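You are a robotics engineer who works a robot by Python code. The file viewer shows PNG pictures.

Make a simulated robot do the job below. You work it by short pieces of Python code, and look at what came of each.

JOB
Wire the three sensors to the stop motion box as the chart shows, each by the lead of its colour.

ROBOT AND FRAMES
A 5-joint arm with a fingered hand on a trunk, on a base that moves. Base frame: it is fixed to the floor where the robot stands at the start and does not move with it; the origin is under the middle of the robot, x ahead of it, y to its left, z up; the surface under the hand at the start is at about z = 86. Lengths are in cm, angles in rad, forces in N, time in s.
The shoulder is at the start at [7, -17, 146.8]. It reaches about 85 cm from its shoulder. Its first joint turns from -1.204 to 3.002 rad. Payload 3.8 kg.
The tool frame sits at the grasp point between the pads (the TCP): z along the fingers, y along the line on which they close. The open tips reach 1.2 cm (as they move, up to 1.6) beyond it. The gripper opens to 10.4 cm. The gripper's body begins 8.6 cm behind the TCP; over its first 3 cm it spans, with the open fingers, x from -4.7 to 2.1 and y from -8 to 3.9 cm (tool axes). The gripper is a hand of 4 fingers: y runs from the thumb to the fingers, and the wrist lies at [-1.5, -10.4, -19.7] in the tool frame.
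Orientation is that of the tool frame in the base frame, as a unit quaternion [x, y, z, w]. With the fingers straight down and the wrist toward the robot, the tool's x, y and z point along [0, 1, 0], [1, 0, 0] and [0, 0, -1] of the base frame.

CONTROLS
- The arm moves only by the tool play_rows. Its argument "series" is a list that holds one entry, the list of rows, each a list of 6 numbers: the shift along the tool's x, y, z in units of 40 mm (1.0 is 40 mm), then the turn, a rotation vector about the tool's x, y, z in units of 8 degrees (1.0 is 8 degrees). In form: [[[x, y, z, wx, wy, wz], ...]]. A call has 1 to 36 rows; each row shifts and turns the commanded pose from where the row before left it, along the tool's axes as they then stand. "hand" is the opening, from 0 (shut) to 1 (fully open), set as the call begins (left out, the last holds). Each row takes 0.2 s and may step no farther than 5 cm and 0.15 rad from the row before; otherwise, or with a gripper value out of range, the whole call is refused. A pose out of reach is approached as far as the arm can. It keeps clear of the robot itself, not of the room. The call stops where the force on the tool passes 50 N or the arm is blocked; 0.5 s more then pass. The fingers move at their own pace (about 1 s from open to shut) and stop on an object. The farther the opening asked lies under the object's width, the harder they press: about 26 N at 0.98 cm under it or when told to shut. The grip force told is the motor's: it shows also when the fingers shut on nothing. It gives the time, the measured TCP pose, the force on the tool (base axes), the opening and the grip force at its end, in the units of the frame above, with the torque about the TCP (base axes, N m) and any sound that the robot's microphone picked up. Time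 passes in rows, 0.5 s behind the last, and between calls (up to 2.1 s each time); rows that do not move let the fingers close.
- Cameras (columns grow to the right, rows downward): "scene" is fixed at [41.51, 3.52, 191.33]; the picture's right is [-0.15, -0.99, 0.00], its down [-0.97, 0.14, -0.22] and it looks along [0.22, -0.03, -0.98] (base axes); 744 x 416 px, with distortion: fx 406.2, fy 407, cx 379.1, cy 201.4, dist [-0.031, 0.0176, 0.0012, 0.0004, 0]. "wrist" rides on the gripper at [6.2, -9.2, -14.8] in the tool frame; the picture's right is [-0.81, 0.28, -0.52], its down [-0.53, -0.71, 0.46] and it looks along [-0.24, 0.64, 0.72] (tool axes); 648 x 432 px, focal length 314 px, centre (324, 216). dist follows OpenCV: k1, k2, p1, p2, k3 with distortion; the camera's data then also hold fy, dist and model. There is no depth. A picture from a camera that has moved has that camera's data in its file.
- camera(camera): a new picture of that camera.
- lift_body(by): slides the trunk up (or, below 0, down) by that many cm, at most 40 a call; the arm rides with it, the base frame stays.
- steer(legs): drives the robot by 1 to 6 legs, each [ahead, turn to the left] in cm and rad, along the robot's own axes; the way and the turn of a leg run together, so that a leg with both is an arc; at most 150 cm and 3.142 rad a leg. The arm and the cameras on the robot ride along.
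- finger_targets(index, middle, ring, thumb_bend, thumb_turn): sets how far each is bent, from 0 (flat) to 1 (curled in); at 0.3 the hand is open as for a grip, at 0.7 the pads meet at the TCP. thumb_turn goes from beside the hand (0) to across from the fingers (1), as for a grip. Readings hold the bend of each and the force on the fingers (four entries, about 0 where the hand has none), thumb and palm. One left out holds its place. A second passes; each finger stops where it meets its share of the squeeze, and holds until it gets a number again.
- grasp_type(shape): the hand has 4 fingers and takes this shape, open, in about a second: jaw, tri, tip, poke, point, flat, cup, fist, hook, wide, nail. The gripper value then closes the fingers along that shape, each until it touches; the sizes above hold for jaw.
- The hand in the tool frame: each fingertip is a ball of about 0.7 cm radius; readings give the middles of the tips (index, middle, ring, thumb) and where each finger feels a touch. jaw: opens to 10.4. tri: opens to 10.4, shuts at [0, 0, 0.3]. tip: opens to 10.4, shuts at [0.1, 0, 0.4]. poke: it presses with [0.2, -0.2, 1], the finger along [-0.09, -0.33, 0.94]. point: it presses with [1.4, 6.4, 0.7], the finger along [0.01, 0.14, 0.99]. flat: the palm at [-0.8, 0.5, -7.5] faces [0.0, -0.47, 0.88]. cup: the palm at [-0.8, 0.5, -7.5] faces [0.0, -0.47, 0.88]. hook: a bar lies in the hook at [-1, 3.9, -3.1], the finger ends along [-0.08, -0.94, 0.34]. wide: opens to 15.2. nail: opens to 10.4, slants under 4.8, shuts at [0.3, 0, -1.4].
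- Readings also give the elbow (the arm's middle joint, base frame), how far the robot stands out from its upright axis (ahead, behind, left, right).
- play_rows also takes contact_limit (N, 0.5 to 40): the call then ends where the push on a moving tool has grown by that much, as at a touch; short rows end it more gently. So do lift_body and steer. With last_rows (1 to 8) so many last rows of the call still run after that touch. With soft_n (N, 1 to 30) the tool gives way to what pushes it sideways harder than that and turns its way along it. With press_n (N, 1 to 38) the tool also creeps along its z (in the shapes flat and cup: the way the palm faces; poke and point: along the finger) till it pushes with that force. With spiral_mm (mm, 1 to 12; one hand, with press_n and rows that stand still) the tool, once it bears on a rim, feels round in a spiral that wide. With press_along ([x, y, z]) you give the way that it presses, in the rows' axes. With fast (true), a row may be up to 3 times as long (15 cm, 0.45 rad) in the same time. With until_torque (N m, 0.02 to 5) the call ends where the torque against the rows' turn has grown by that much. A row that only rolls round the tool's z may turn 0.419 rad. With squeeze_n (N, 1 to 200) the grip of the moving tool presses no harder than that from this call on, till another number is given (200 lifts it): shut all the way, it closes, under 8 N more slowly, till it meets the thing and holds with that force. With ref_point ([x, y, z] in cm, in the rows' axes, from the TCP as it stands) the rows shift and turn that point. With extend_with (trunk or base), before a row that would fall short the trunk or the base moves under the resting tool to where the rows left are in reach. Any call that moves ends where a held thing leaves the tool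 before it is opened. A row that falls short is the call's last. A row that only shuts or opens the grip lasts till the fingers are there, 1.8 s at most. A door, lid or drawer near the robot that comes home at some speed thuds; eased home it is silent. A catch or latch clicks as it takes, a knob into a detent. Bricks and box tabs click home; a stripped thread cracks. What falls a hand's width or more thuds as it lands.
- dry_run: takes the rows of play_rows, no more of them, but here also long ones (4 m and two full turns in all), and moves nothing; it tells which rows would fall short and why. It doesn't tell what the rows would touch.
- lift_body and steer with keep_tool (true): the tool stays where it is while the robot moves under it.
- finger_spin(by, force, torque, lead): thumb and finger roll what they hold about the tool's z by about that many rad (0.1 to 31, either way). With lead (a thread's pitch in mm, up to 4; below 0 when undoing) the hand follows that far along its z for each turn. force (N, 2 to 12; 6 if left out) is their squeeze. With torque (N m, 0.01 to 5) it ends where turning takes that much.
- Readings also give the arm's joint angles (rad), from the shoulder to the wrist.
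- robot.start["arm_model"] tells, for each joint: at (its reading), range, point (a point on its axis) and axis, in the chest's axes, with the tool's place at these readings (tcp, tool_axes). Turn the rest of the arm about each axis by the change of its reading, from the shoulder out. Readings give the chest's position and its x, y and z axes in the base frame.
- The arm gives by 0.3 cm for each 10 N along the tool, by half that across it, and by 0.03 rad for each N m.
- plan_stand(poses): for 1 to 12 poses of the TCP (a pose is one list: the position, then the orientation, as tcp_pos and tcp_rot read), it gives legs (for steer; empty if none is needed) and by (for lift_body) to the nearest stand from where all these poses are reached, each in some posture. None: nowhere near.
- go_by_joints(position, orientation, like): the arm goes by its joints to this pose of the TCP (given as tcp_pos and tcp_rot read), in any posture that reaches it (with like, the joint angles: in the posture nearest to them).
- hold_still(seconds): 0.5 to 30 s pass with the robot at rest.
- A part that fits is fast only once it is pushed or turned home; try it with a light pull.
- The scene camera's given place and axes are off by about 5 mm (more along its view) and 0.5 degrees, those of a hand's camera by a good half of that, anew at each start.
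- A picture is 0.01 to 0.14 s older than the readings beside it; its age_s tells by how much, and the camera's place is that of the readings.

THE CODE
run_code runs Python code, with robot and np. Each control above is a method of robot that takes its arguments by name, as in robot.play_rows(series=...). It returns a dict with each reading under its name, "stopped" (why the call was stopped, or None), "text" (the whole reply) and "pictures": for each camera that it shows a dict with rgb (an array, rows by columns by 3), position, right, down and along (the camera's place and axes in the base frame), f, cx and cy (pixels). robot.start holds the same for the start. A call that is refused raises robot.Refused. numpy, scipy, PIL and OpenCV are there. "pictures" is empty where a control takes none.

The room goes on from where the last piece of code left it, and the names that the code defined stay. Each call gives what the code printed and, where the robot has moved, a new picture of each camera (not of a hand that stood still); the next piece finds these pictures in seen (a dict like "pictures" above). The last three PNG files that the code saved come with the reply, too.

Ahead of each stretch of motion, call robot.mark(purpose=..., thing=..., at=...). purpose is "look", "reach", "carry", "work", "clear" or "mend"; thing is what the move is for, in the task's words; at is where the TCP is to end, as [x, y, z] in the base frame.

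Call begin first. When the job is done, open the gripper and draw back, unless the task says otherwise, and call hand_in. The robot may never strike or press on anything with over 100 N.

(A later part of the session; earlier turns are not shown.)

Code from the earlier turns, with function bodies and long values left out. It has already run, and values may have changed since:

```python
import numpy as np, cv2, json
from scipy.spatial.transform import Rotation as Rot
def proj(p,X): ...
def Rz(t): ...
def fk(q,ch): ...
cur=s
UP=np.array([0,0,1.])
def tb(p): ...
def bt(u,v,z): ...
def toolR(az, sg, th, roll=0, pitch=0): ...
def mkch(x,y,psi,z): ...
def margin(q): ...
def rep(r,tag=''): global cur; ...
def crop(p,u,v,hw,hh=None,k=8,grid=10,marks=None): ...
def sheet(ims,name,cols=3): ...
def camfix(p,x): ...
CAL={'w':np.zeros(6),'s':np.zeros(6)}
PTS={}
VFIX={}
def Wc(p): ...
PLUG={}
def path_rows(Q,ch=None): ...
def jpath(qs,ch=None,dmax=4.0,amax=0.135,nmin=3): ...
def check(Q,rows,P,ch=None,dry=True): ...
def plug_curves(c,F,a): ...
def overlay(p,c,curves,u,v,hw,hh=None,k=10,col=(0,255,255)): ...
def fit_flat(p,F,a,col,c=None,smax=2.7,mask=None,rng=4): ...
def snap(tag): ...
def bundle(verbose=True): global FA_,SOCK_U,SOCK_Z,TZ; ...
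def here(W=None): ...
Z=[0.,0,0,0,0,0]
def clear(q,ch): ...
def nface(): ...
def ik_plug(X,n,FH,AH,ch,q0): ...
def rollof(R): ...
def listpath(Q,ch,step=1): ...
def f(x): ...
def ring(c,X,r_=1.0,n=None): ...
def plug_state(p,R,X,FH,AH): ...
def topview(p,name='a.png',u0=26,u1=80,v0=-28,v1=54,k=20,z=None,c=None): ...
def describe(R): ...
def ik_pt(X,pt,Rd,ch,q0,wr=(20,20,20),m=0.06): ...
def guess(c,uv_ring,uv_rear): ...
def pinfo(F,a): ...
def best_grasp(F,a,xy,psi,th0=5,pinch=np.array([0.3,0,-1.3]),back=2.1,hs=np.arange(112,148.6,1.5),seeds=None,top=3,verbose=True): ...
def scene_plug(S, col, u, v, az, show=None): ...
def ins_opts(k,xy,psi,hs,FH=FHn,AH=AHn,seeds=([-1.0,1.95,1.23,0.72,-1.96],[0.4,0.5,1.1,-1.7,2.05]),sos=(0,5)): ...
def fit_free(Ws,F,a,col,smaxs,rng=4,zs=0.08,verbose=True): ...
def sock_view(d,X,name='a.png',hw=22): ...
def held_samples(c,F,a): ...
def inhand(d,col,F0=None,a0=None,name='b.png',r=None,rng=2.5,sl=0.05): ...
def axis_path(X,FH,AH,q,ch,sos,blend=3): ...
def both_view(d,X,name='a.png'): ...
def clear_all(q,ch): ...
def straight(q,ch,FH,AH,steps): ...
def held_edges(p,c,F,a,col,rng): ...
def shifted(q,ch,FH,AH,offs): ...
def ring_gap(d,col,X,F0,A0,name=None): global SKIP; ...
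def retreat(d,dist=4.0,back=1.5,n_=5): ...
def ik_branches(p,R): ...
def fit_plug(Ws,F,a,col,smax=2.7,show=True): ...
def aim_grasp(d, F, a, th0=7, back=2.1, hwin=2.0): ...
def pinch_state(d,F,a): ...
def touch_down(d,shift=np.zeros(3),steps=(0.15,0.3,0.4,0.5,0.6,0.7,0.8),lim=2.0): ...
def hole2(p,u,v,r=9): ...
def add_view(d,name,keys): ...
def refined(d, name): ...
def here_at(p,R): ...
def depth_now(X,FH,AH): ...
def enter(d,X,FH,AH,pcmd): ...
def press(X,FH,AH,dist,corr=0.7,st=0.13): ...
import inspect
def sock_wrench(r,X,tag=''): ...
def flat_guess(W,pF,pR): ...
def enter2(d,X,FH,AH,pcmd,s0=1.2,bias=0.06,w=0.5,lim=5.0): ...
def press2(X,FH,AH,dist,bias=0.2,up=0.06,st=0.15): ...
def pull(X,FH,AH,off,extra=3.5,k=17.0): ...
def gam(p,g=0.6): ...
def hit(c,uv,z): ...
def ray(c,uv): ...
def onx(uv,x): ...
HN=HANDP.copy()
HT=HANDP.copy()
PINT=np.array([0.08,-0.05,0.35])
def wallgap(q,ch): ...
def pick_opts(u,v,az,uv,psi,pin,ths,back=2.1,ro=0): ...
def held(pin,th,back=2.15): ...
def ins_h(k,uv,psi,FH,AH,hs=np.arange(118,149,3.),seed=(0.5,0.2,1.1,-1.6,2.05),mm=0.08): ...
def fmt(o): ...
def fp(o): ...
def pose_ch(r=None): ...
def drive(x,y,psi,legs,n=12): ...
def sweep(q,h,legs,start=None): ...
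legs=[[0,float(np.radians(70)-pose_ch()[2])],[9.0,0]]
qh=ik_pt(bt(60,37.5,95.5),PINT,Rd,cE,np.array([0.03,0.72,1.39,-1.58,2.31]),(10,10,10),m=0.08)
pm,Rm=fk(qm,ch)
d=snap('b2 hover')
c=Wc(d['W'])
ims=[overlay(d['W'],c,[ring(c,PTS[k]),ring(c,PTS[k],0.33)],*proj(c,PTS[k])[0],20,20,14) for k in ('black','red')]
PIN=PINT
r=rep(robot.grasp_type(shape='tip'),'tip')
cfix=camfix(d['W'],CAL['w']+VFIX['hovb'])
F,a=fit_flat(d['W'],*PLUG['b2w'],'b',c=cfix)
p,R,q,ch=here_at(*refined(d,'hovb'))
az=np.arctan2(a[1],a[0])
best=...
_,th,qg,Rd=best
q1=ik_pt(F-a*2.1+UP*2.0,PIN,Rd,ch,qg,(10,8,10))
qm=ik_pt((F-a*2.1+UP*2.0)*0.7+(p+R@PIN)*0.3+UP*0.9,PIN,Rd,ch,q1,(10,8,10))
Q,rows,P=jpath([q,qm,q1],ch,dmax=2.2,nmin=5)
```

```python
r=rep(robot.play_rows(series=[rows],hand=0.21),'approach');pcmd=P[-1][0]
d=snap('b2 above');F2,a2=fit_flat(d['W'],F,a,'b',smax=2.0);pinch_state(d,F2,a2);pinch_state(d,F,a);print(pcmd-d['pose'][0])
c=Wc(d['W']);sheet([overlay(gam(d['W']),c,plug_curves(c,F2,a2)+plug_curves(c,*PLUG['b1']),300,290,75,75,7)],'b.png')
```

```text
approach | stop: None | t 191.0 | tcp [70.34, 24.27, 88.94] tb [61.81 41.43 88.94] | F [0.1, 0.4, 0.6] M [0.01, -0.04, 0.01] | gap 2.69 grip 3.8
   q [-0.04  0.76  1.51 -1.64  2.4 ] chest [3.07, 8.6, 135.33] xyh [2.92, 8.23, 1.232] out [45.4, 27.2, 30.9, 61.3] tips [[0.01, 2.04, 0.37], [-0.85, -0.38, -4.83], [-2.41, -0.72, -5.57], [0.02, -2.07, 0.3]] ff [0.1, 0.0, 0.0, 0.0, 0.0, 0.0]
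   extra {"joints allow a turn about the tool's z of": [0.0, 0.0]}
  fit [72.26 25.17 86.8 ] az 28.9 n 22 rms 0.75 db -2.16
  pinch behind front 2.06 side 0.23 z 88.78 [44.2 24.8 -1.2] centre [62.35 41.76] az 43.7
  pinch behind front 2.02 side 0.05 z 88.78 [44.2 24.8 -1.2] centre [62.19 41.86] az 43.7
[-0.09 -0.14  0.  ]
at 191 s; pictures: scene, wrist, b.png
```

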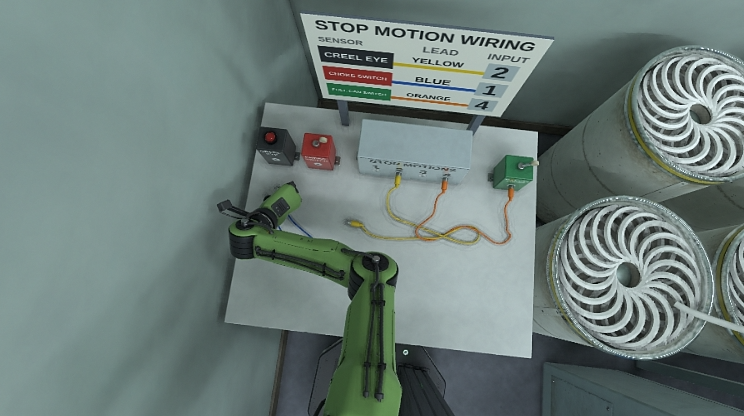

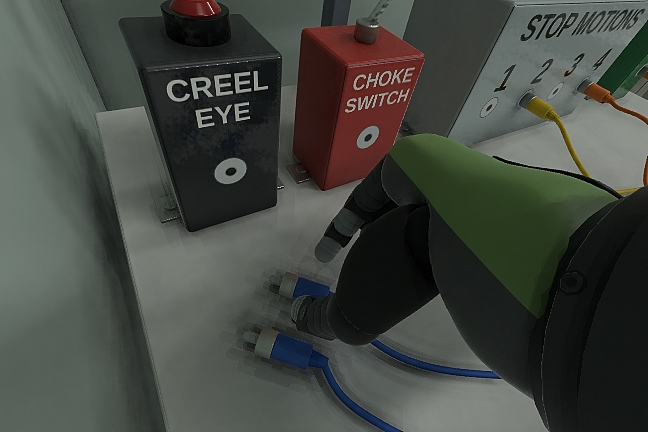

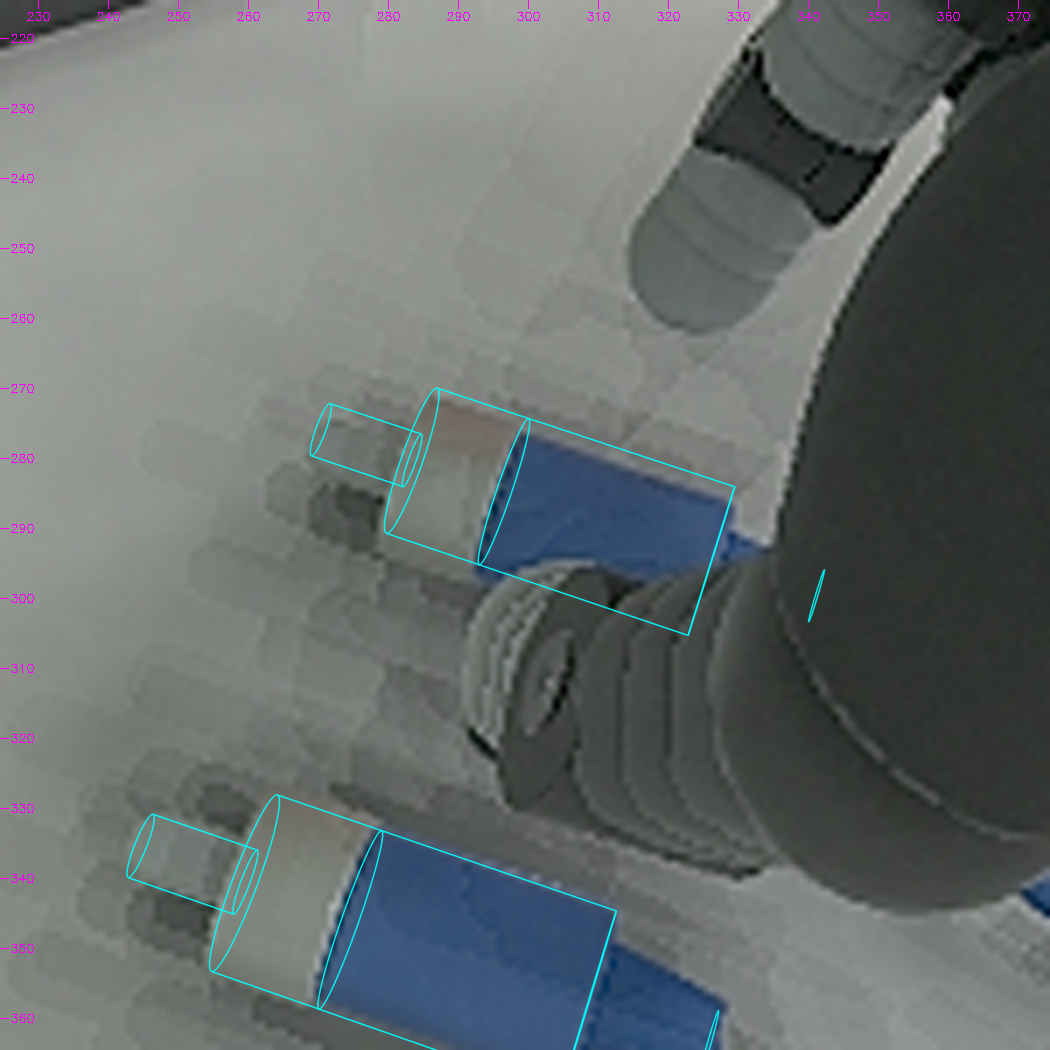

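```python
d=snap('b2 above2');c=Wc(d['W']);p,R=d['pose']
T=np.array(cur['fingertips']);t=np.linspace(0,2*np.pi,40)[:,None]
cv=[proj(c,p+R@T[i]+0.72*(np.cos(t)*c['right']+np.sin(t)*c['down'])) for i in (0,3)]
sheet([overlay(gam(d['W']),c,plug_curves(c,F,a)+plug_curves(c,*PLUG['b1'])+cv,300,290,75,75,7)],'b.png')
print(cur['bend'])
```

```text
[0.59, 0.93, 0.95, 0.59, 1.0]
at 191 s; pictures: b.png
```

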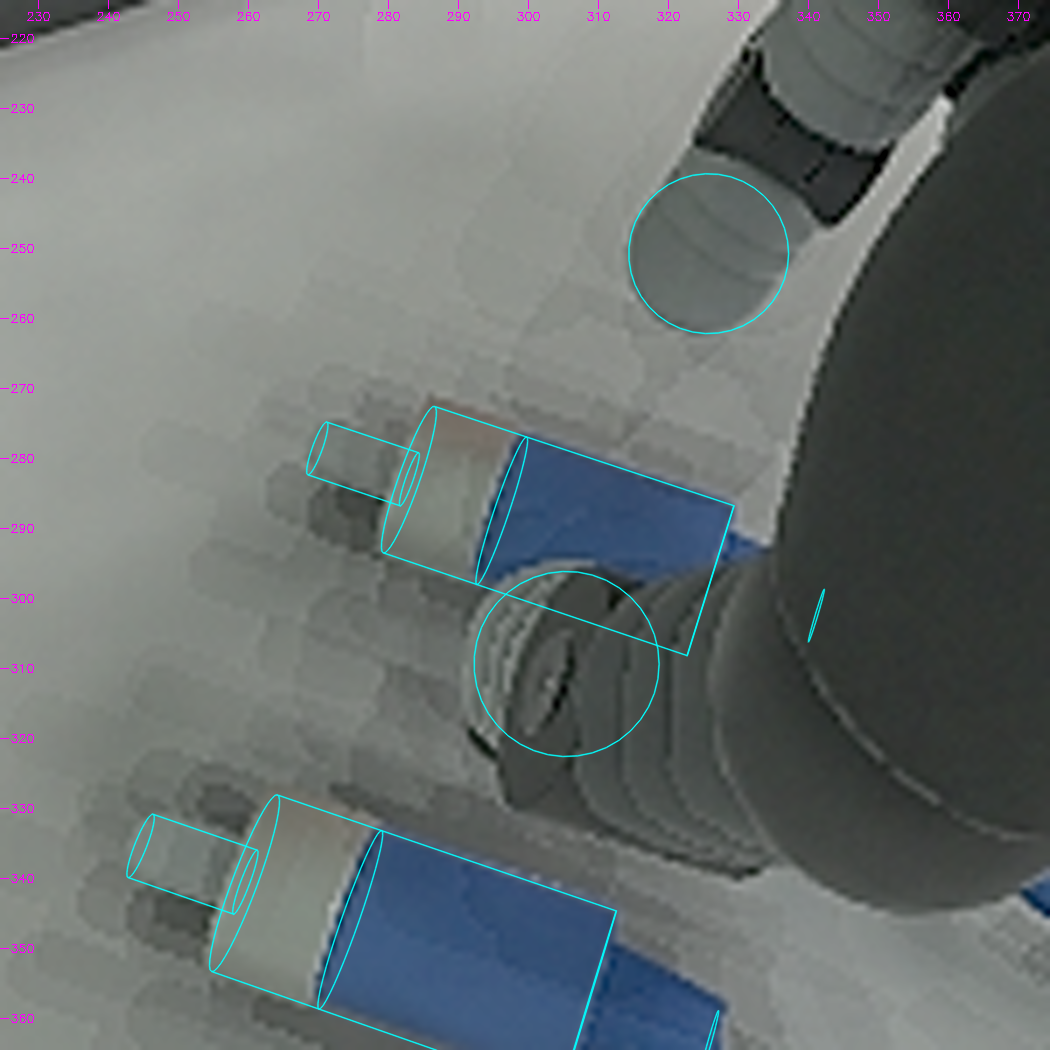

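```python
p,R,q,ch=here(d['wrist']);ch=(ch[0]+0.3*(pcmd-p),ch[1]);la=np.cross(UP,a)
mid=(T[0]+T[3])/2;tgt=F-a*2.05-la*0.25;tgt[2]=86.68
Rd=toolR(az,1,np.radians(24));p0=fk(q,ch)[0]+fk(q,ch)[1]@mid;Q=[q]
for w_,z_ in ((0.7,0.2),(1,0.45),(1,0.68),(1,0.82),(1,0.92),(1,1.0)):
    x=p0+(tgt-p0)*np.array([w_,w_,z_]);Q.append(ik_pt(x,mid,Rd,ch,Q[-1],(20,8,8)))
rows,P=path_rows(Q,ch);check(Q,rows,P,ch);print(describe(P[-1][1]))
r=rep(robot.play_rows(series=[rows],contact_limit=2.0),'touch')
d=snap('b2 touch');pinch_state(d,F,a);p,R=d['pose'];T=np.array(cur['fingertips']);print('tip z',(p+R@T[0])[2],(p+R@T[3])[2])
c=Wc(d['W']);sheet([overlay(gam(d['W']),c,plug_curves(c,F,a)+plug_curves(c,*PLUG['b1']),300,290,75,75,7)],'b.png')
```

```text
rows 6 max [0.53 0.01] min clear (-0.2, 7) min margin 0.37 tcp z min 87.0
every row is in reach
[43.8 24.  -0. ]
touch | stop: stopped in row 6: the force on the tool changed by as much as was asked; the commanded pose now lies on the row's line, as far along as the tool got | t 192.7 | tcp [70.42, 24.13, 87.26] tb [61.92 41.32 87.26] | F [0.8, 0.2, 1.8] M [0.03, 0.0, -0.02] | gap 2.3 grip 0.1
   q [-0.03  0.74  1.45 -1.58  2.4 ] chest [3.04, 8.58, 135.32] xyh [2.92, 8.23, 1.232] out [45.1, 27.2, 30.9, 61.6] tips [[0.07, 1.78, 0.39], [-0.88, -0.38, -4.78], [-2.41, -0.72, -5.57], [0.03, -1.93, 0.27]] ff [0.1, 0.0, 0.0, 0.0, 1.1, 0.1]
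   extra {'touch': [None, None, None, [-0.45, -2.06, 1.18]], "joints allow a turn about the tool's z of": [0.0, 0.0], 'stopped in row 6': "the force on the tool changed by as much as was asked; the commanded pose now lies on the row's line, as far along as the tool got"}
  pinch behind front 1.93 side -0.19 z 87.08 [43.7 24.5 -0.2] centre [62.19 41.86] az 43.7
tip z 87.03988561377844 87.12262916718963
at 193 s; pictures: scene, wrist, b.png
```

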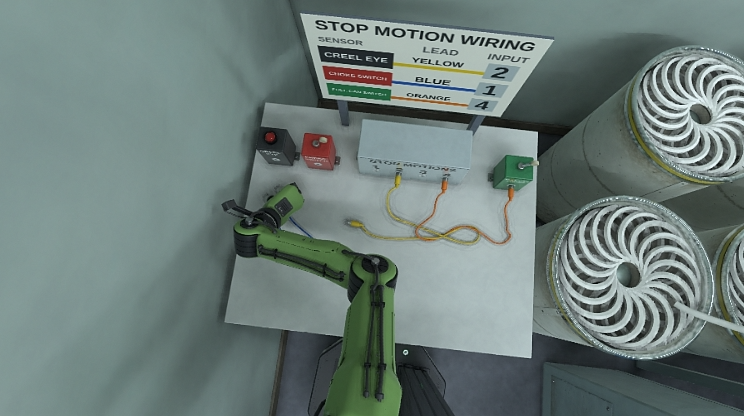

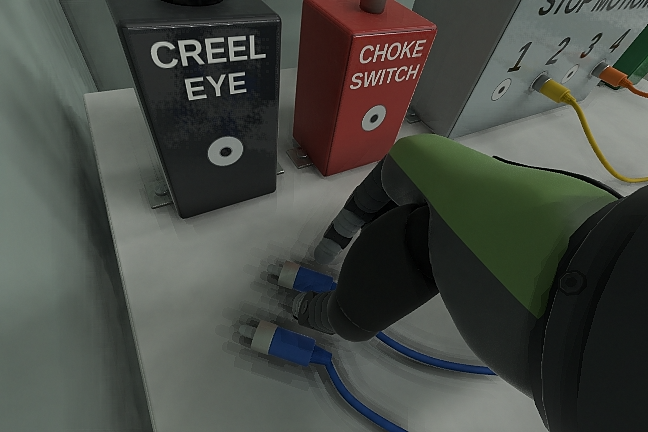

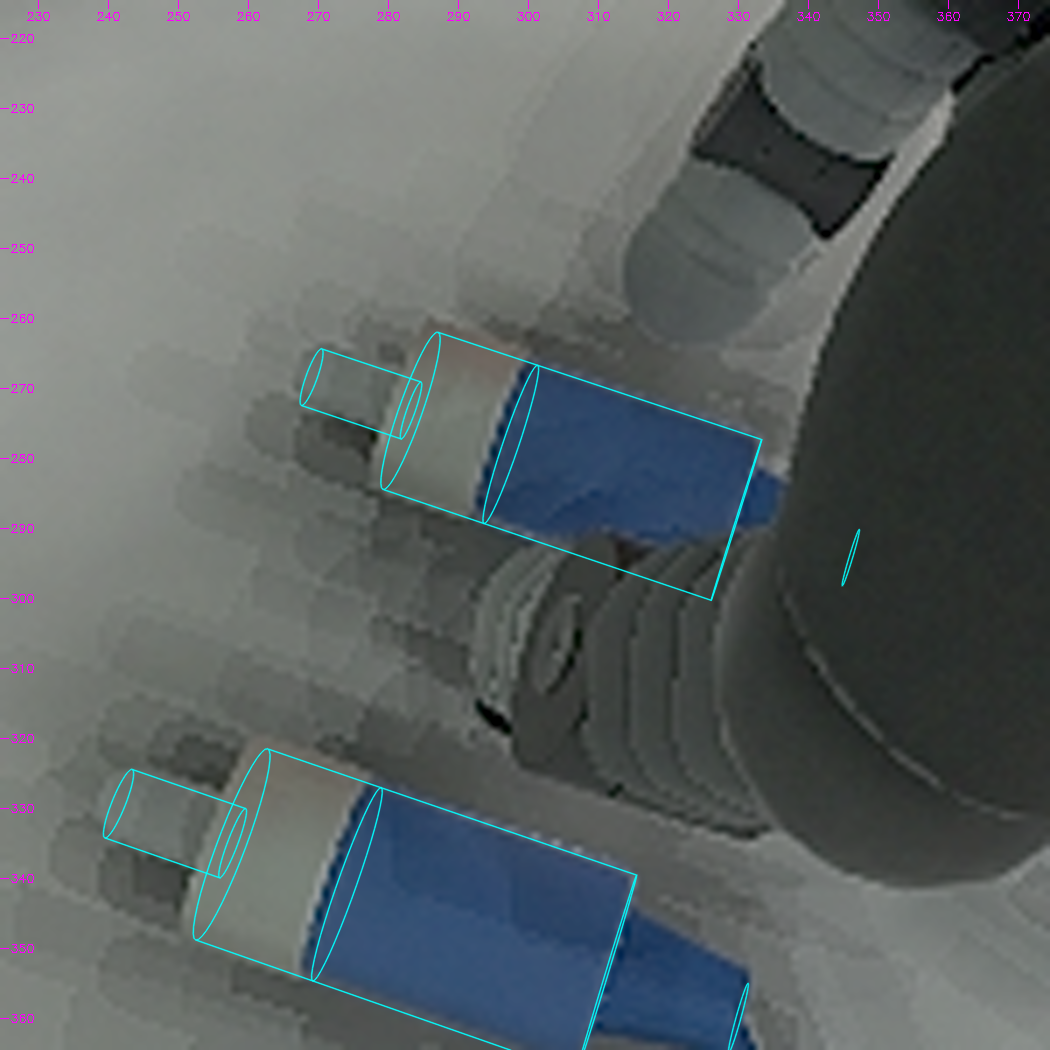

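```python
p,R,q,ch=here(d['wrist']);mid=(T[0]+T[3])/2;Q=[q]
for z_ in (0.15,0.3): Q.append(ik_pt(p+R@mid-UP*z_-a*0.1*z_/0.3,mid,R,ch,Q[-1],(20,8,8)))
rows,P=path_rows(Q,ch)
r=rep(robot.play_rows(series=[rows+[Z,Z]],hand=0,squeeze_n=9),'pinch')
d=snap('b2 shut');p,R=d['pose'];T=np.array(cur['fingertips']);print('tip z',(p+R@T[0])[2],(p+R@T[3])[2],[None if t is None else (p+R@np.array(t))[2] for t in cur['touch']]);pinch_state(d,F,a)
c=Wc(d['W']);sheet([overlay(gam(d['W']),c,plug_curves(c,F,a)+plug_curves(c,*PLUG['b1']),300,290,75,75,7)],'b.png')
```

```text
pinch | stop: None | t 193.9 | tcp [70.1, 24.22, 87.3] tb [61.59 41.32 87.3 ] | F [-1.5, 3.2, 5.1] M [0.13, 0.08, 0.02] | gap 1.09 grip 9.2
   q [-0.03  0.74  1.45 -1.59  2.4 ] chest [2.91, 8.6, 135.14] xyh [2.92, 8.24, 1.232] out [45.2, 27.2, 30.9, 60.9] tips [[0.1, 0.99, 0.29], [-0.9, -0.47, -5.1], [-2.51, -0.75, -5.91], [0.25, -1.29, 0.25]] ff [7.4, 0.0, 0.0, 0.1, 12.5, 0.0]
   extra {'mean force': [-0.95, 1.44, 5.74], 'touch': [[0.05, 0.58, 0.38], None, None, [-0.1, -1.03, 0.63]], "joints allow a turn about the tool's z of": [0.0, 0.0]}
tip z 87.00981179461928 87.10219602799816 [np.float64(86.9063324760285), None, None, np.float64(86.61330925918975)]
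  pinch behind front 2.07 side 0.14 z 87.06 [43.8 24.  -0.1] centre [62.19 41.86] az 43.7
at 194 s; pictures: scene, wrist, b.png
```

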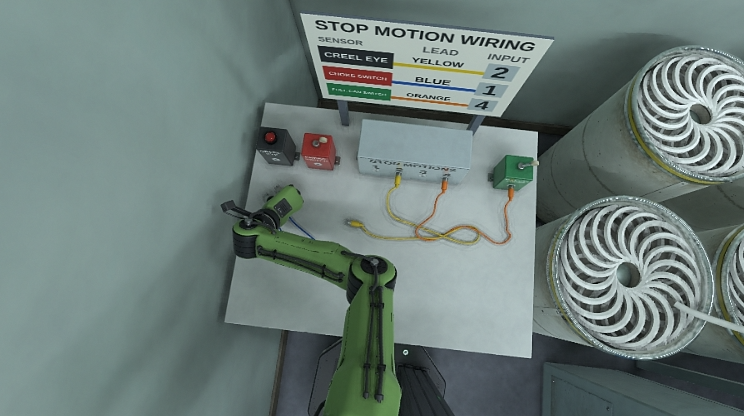

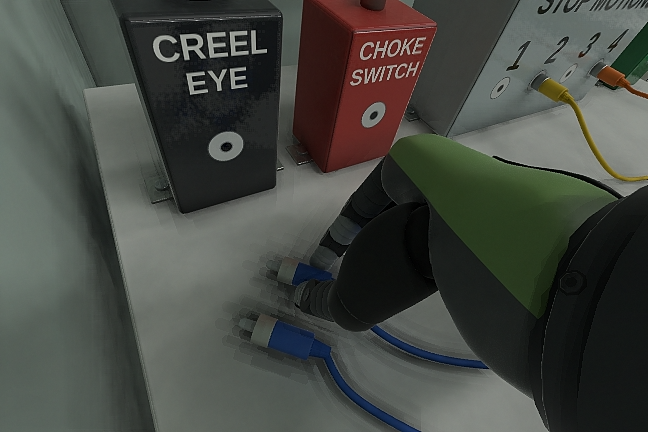

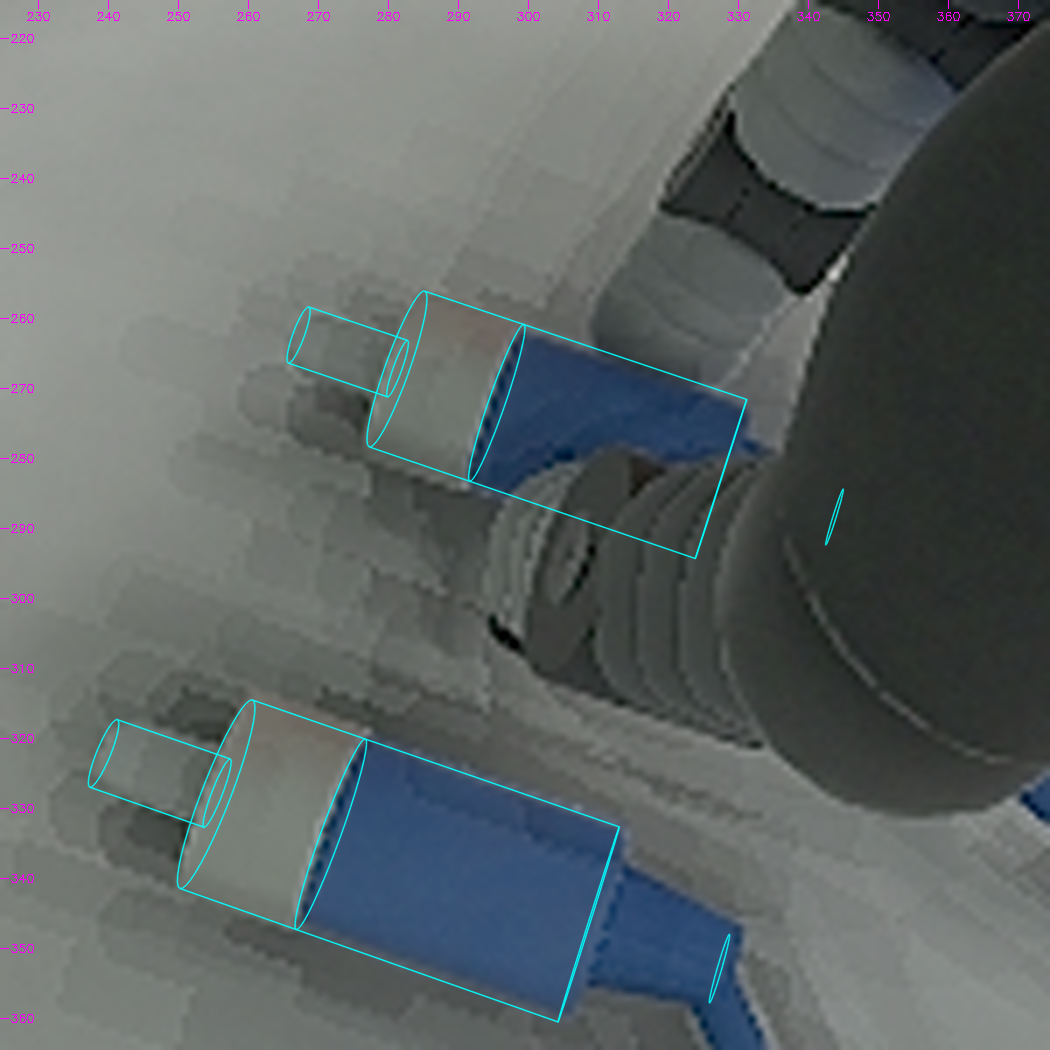

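```python
p,R,q,ch=here(d['wrist']);FH,AH=R.T@(F-p),R.T@a;print(FH,AH)
x0,y0,ps0=pose_ch();uv0=tb(np.array([x0,y0,0]))[:2];X=PTS['in1'];n=nface()
for psi in (36,42,48,54):
    for o in ins_h('in1',uv0,psi,FH,AH,hs=np.arange(138,148.1,2.)):
        c2=mkch(x0,y0,np.radians(psi),o[0]);q5,_=ik_plug(X-n*5,n,FH,AH,c2,o[4]);print(psi,o[:3],'q5',q5,'ride tcp',np.round(tb(fk(q,c2)[0]),1),clear(q,c2))
```

```text
[ 1.96 -0.01  1.35] [0.91 0.   0.41]
36 (np.float64(138.0), 20, 0.22) q5 [ 0.15  0.47  1.62 -1.79  2.59] ride tcp [69.1  0.6 90. ] (-0.25, 8)
36 (np.float64(140.0), 21, 0.29) q5 [ 0.13  0.45  1.57 -1.71  2.6 ] ride tcp [69.1  0.6 92. ] (-0.25, 8)
36 (np.float64(142.0), 21, 0.37) q5 [ 0.12  0.44  1.52 -1.64  2.61] ride tcp [69.1  0.6 94. ] (-0.25, 8)
36 (np.float64(144.0), 22, 0.38) q5 [ 0.12  0.43  1.46 -1.56  2.62] ride tcp [69.1  0.6 96. ] (-0.25, 8)
36 (np.float64(146.0), 24, 0.37) q5 [ 0.12  0.42  1.4  -1.48  2.63] ride tcp [69.1  0.6 98. ] (-0.25, 8)
36 (np.float64(148.0), 25, 0.36) q5 [ 0.12  0.4   1.33 -1.4   2.64] ride tcp [ 69.1   0.6 100. ] (-0.18, 6)
42 (np.float64(138.0), 12, 0.14) q5 [ 0.1   0.55  1.61 -1.87  2.64] ride tcp [69.6  7.8 90. ] (-1.0, 9)
42 (np.float64(140.0), 13, 0.21) q5 [ 0.09  0.53  1.56 -1.8   2.66] ride tcp [69.6  7.8 92. ] (-1.0, 9)
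42 (np.float64(142.0), 15, 0.29) q5 [ 0.08  0.52  1.51 -1.72  2.67] ride tcp [69.6  7.8 94. ] (-1.0, 9)
42 (np.float64(144.0), 16, 0.32) q5 [ 0.07  0.5   1.45 -1.64  2.69] ride tcp [69.6  7.8 96. ] (-1.0, 9)
42 (np.float64(146.0), 17, 0.3) q5 [ 0.07  0.49  1.39 -1.56  2.7 ] ride tcp [69.6  7.8 98. ] (-0.98, 8)
42 (np.float64(148.0), 18, 0.29) q5 [ 0.07  0.47  1.32 -1.48  2.71] ride tcp [ 69.6   7.8 100. ] (-0.75, 6)
48 (np.float64(140.0), 6, 0.13) q5 [ 0.05  0.6   1.52 -1.88  2.7 ] ride tcp [69.3 15.  92. ] (-1.14, 9)
48 (np.float64(142.0), 7, 0.2) q5 [ 0.04  0.58  1.47 -1.8   2.72] ride tcp [69.3 15.  94. ] (-1.14, 9)
48 (np.float64(144.0), 8, 0.27) q5 [ 0.03  0.57  1.41 -1.73  2.73] ride tcp [69.3 15.  96. ] (-1.14, 9)
48 (np.float64(146.0), 10, 0.25) q5 [ 0.03  0.55  1.35 -1.65  2.75] ride tcp [69.3 15.  98. ] (-0.96, 8)
48 (np.float64(148.0), 12, 0.24) q5 [ 0.04  0.53  1.29 -1.56  2.76] ride tcp [ 69.3  15.  100. ] (-0.56, 6)
54 (np.float64(142.0), -1, 0.13) q5 [ 0.    0.64  1.4  -1.88  2.75] ride tcp [68.2 22.2 94. ] (-0.52, 9)
54 (np.float64(144.0), 1, 0.21) q5 [ 0.    0.62  1.35 -1.8   2.76] ride tcp [68.2 22.2 96. ] (-0.52, 9)
54 (np.float64(146.0), 2, 0.22) q5 [ 0.    0.6   1.29 -1.72  2.78] ride tcp [68.2 22.2 98. ] (-0.17, 8)
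54 (np.float64(148.0), 4, 0.2) q5 [ 0.01  0.58  1.23 -1.64  2.8 ] ride tcp [ 68.2  22.2 100. ] (0.24, 8)
at 194 s; pictures: none, as the robot has not moved
```

```python
robot.mark(purpose='carry',thing='blue lead plug to input 1',at=list(np.round(X-n*7.0+[0,0,0.4],2)))
r=rep(robot.lift_body(by=8.2),'lift')
d=snap('b2 lifted')
c=Wc(d['W']);p,R=d['pose'];sheet([crop(gam(d['W']),305,275,50,40,9),overlay(gam(d['W']),c,plug_curves(c,p+R@FH,R@AH),305,275,50,40,9)],'b.png')
```

```text
lift | stop: None | t 195.4 | tcp [70.25, 23.95, 95.08] tb [61.8  41.1  95.08] | F [-0.2, 0.4, 0.2] M [-0.01, 0.0, 0.01] | gap 0.81 grip 3.8
   q [-0.03  0.74  1.45 -1.59  2.39] chest [3.12, 8.64, 143.23] xyh [2.92, 8.23, 1.232] out [45.2, 27.2, 30.9, 61.1] tips [[0.03, 1.22, 0.39], [-0.79, -0.31, -5.64], [-2.55, -0.59, -6.4], [0.11, -1.33, 0.36]] ff [3.2, 0.0, 0.1, 0.0, 3.2, 0.1]
   extra {'touch': [[0.0, 0.82, 0.44], None, None, [0.0, -0.62, 0.51]]}
at 195 s; pictures: scene, wrist, b.png
```

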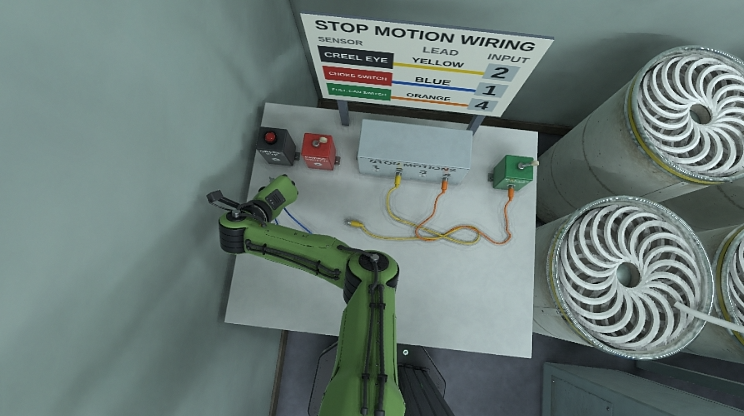

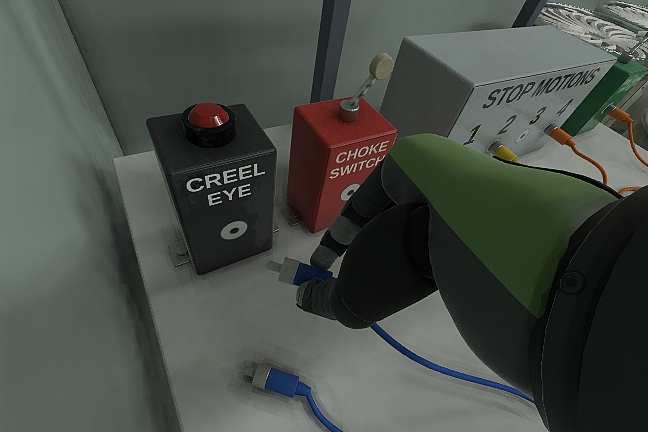

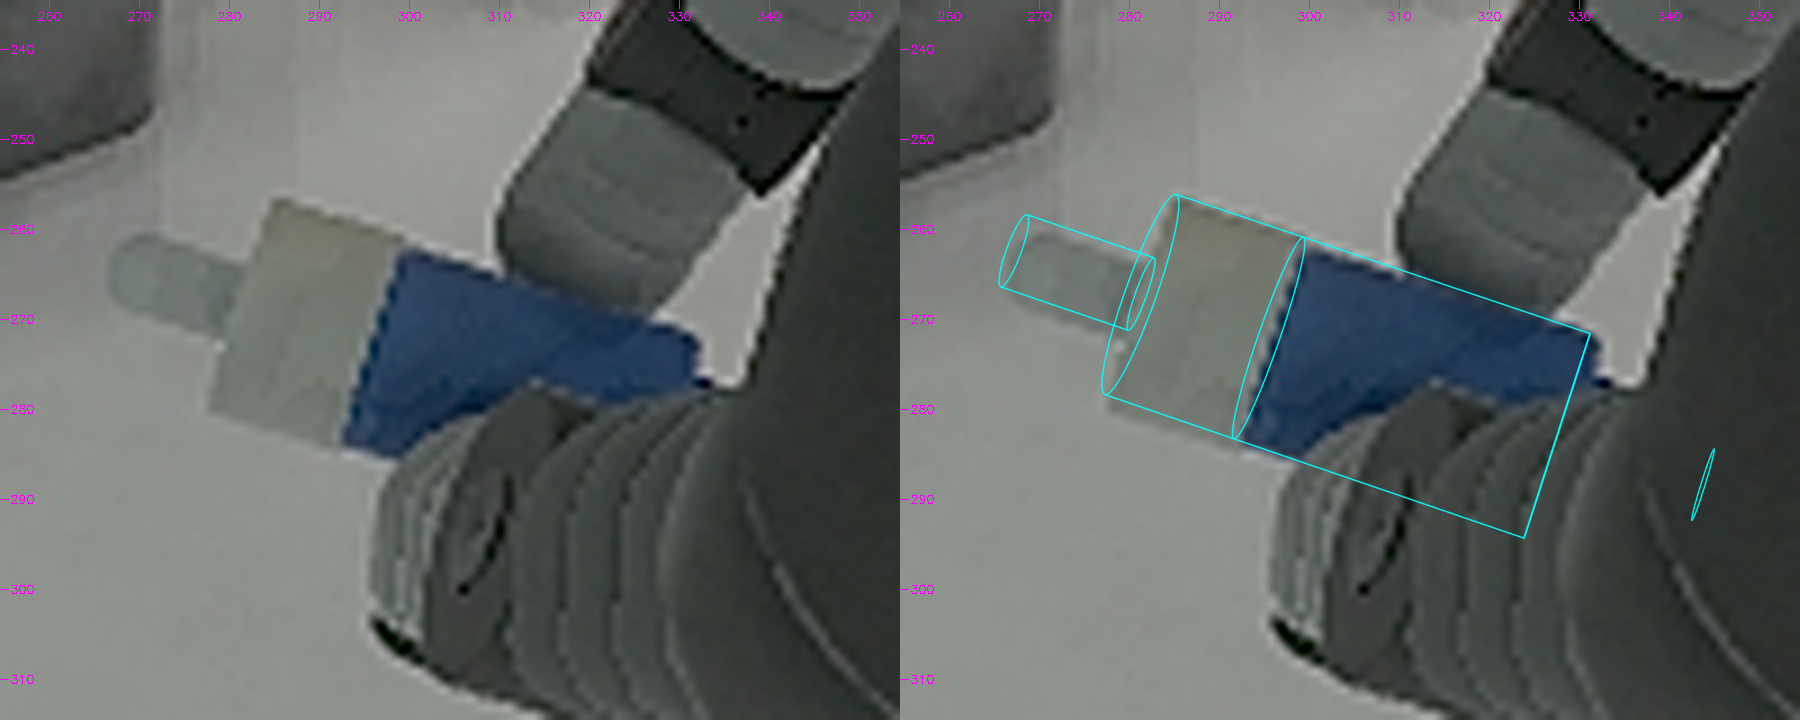

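```python
FH=np.array([1.93,-0.08,1.35]);AH=np.array([0.91,-0.01,0.41]);AH/=np.linalg.norm(AH)
p,R,q,ch=here(d['wrist']);x0,y0,ps0=pose_ch();h=ch[0][2];dps=np.radians(48.5)-ps0
def turned(ch,dps):
    x0,y0,_=pose_ch();o=np.array([x0,y0,0]);return (o+Rz(dps)@(ch[0]-o),Rz(dps)@ch[1])
c2=turned(ch,dps)
q5,e=ik_plug(X-n*5.0+UP*0.8,n,FH,AH,c2,np.array([0.03,0.57,1.41,-1.73,2.73]));print(q5,e,margin(q5),rollof(fk(q5,c2)[1]))
Q,rows,P=jpath([q,q5],ch,dmax=2.5);check(Q,rows,P,ch);listpath(Q,ch);print(min(wallgap(x,ch) for x in Q));sweep(q5,h,[[0,dps]])
```

```text
[ 0.02  0.59  1.46 -1.8   2.74] 0.00010028776471493472 0.20553750053974573 6.724258158062827
rows 4 max [2.31 0.12] min clear (2.56, 21) min margin 0.21 tcp z min 92.2
every row is in reach
[-0.03  0.74  1.45 -1.59  2.39] tb [61.84 41.13 95.09] az 44 el -1 clear (2.56, 21)
[-0.02  0.71  1.45 -1.63  2.46] tb [60.47 40.93 94.38] az 40 el -0 clear (2.69, 21)
[-0.    0.66  1.45 -1.69  2.57] tb [58.41 40.64 93.45] az 33 el 0 clear (2.92, 21)
[ 0.01  0.62  1.46 -1.76  2.67] tb [56.25 40.35 92.65] az 27 el 0 clear (3.18, 21)
[ 0.02  0.59  1.46 -1.8   2.74] tb [54.74 40.16 92.18] az 22 el 0 clear (3.36, 21)
(2.6, 21)
  sweep clear (3.8, 21) wall (3.8, 21) end base [0.7 8.7] psi 48.5 tcp [62.3 17.2 92.2]
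at 195 s; pictures: scene, wrist
```

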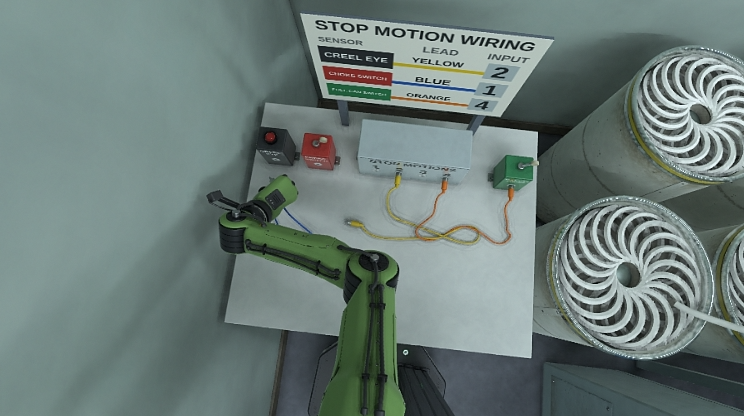

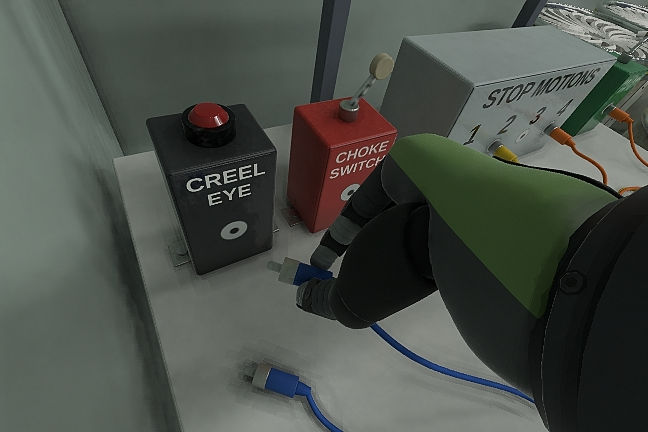

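```python
r=rep(robot.play_rows(series=[rows],hand=0,squeeze_n=9),'carry')
assert r['stopped'] is None and r['finger_gap']>0.4
r=rep(robot.steer(legs=[[0,float(dps)]]),'turn')
d=snap('pre in1');topview(d['scene'],'c.png');sock_view(d,X)
c=Wc(d['W']);p,R=d['pose'];sheet([crop(gam(d['W']),305,275,50,40,9),overlay(gam(d['W']),c,plug_curves(c,p+R@FH,R@AH),305,275,50,40,9)],'b.png');plug_state(p,R,X,FH,AH)
```

```text
carry | stop: None | t 196.8 | tcp [62.96, 24.95, 92.22] tb [54.5  40.21 92.22] | F [-0.2, -0.2, 0.5] M [-0.01, 0.03, 0.03] | gap 0.96 grip 4.1
   q [ 0.02  0.58  1.46 -1.8   2.74] chest [3.15, 8.48, 143.25] xyh [2.92, 8.23, 1.232] out [44.1, 27.2, 30.9, 53.0] tips [[0.03, 1.22, 0.39], [-0.79, -0.31, -5.64], [-2.53, -0.5, -6.34], [0.11, -1.33, 0.36]] ff [3.1, 0.0, 0.1, 0.0, 3.1, 0.0]
   extra {'touch': [[0.08, 0.74, 0.49], None, None, [0.12, -0.62, 0.47]], "joints allow a turn about the tool's z of": [0.0, 0.0]}
turn | stop: None | t 198.8 | tcp [64.77, 1.05, 92.11] tb [62.35 17.56 92.11] | F [-0.8, -0.6, 0.0] M [-0.03, 0.02, -0.01] | gap 0.96 grip 3.1
   q [ 0.02  0.58  1.46 -1.8   2.74] chest [3.09, 8.61, 143.39] xyh [3.13, 8.63, 0.851] out [44.1, 27.2, 30.9, 53.0] tips [[0.03, 1.22, 0.39], [-0.79, -0.31, -5.64], [-2.53, -0.5, -6.34], [0.11, -1.33, 0.36]] ff [3.1, 0.0, 0.0, 0.1, 3.1, 0.0]
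   extra {'touch': [[0.02, 0.7, 0.45], None, None, [0.14, -0.52, 0.52]]}
  socket predicted at 203.3 247.2
  pin tip: depth -4.34 left 0.07 up 0.85 | yaw -0.1 pitch 0.0 roll 7
at 199 s; pictures: scene, wrist, c.png, a.png, b.png
```

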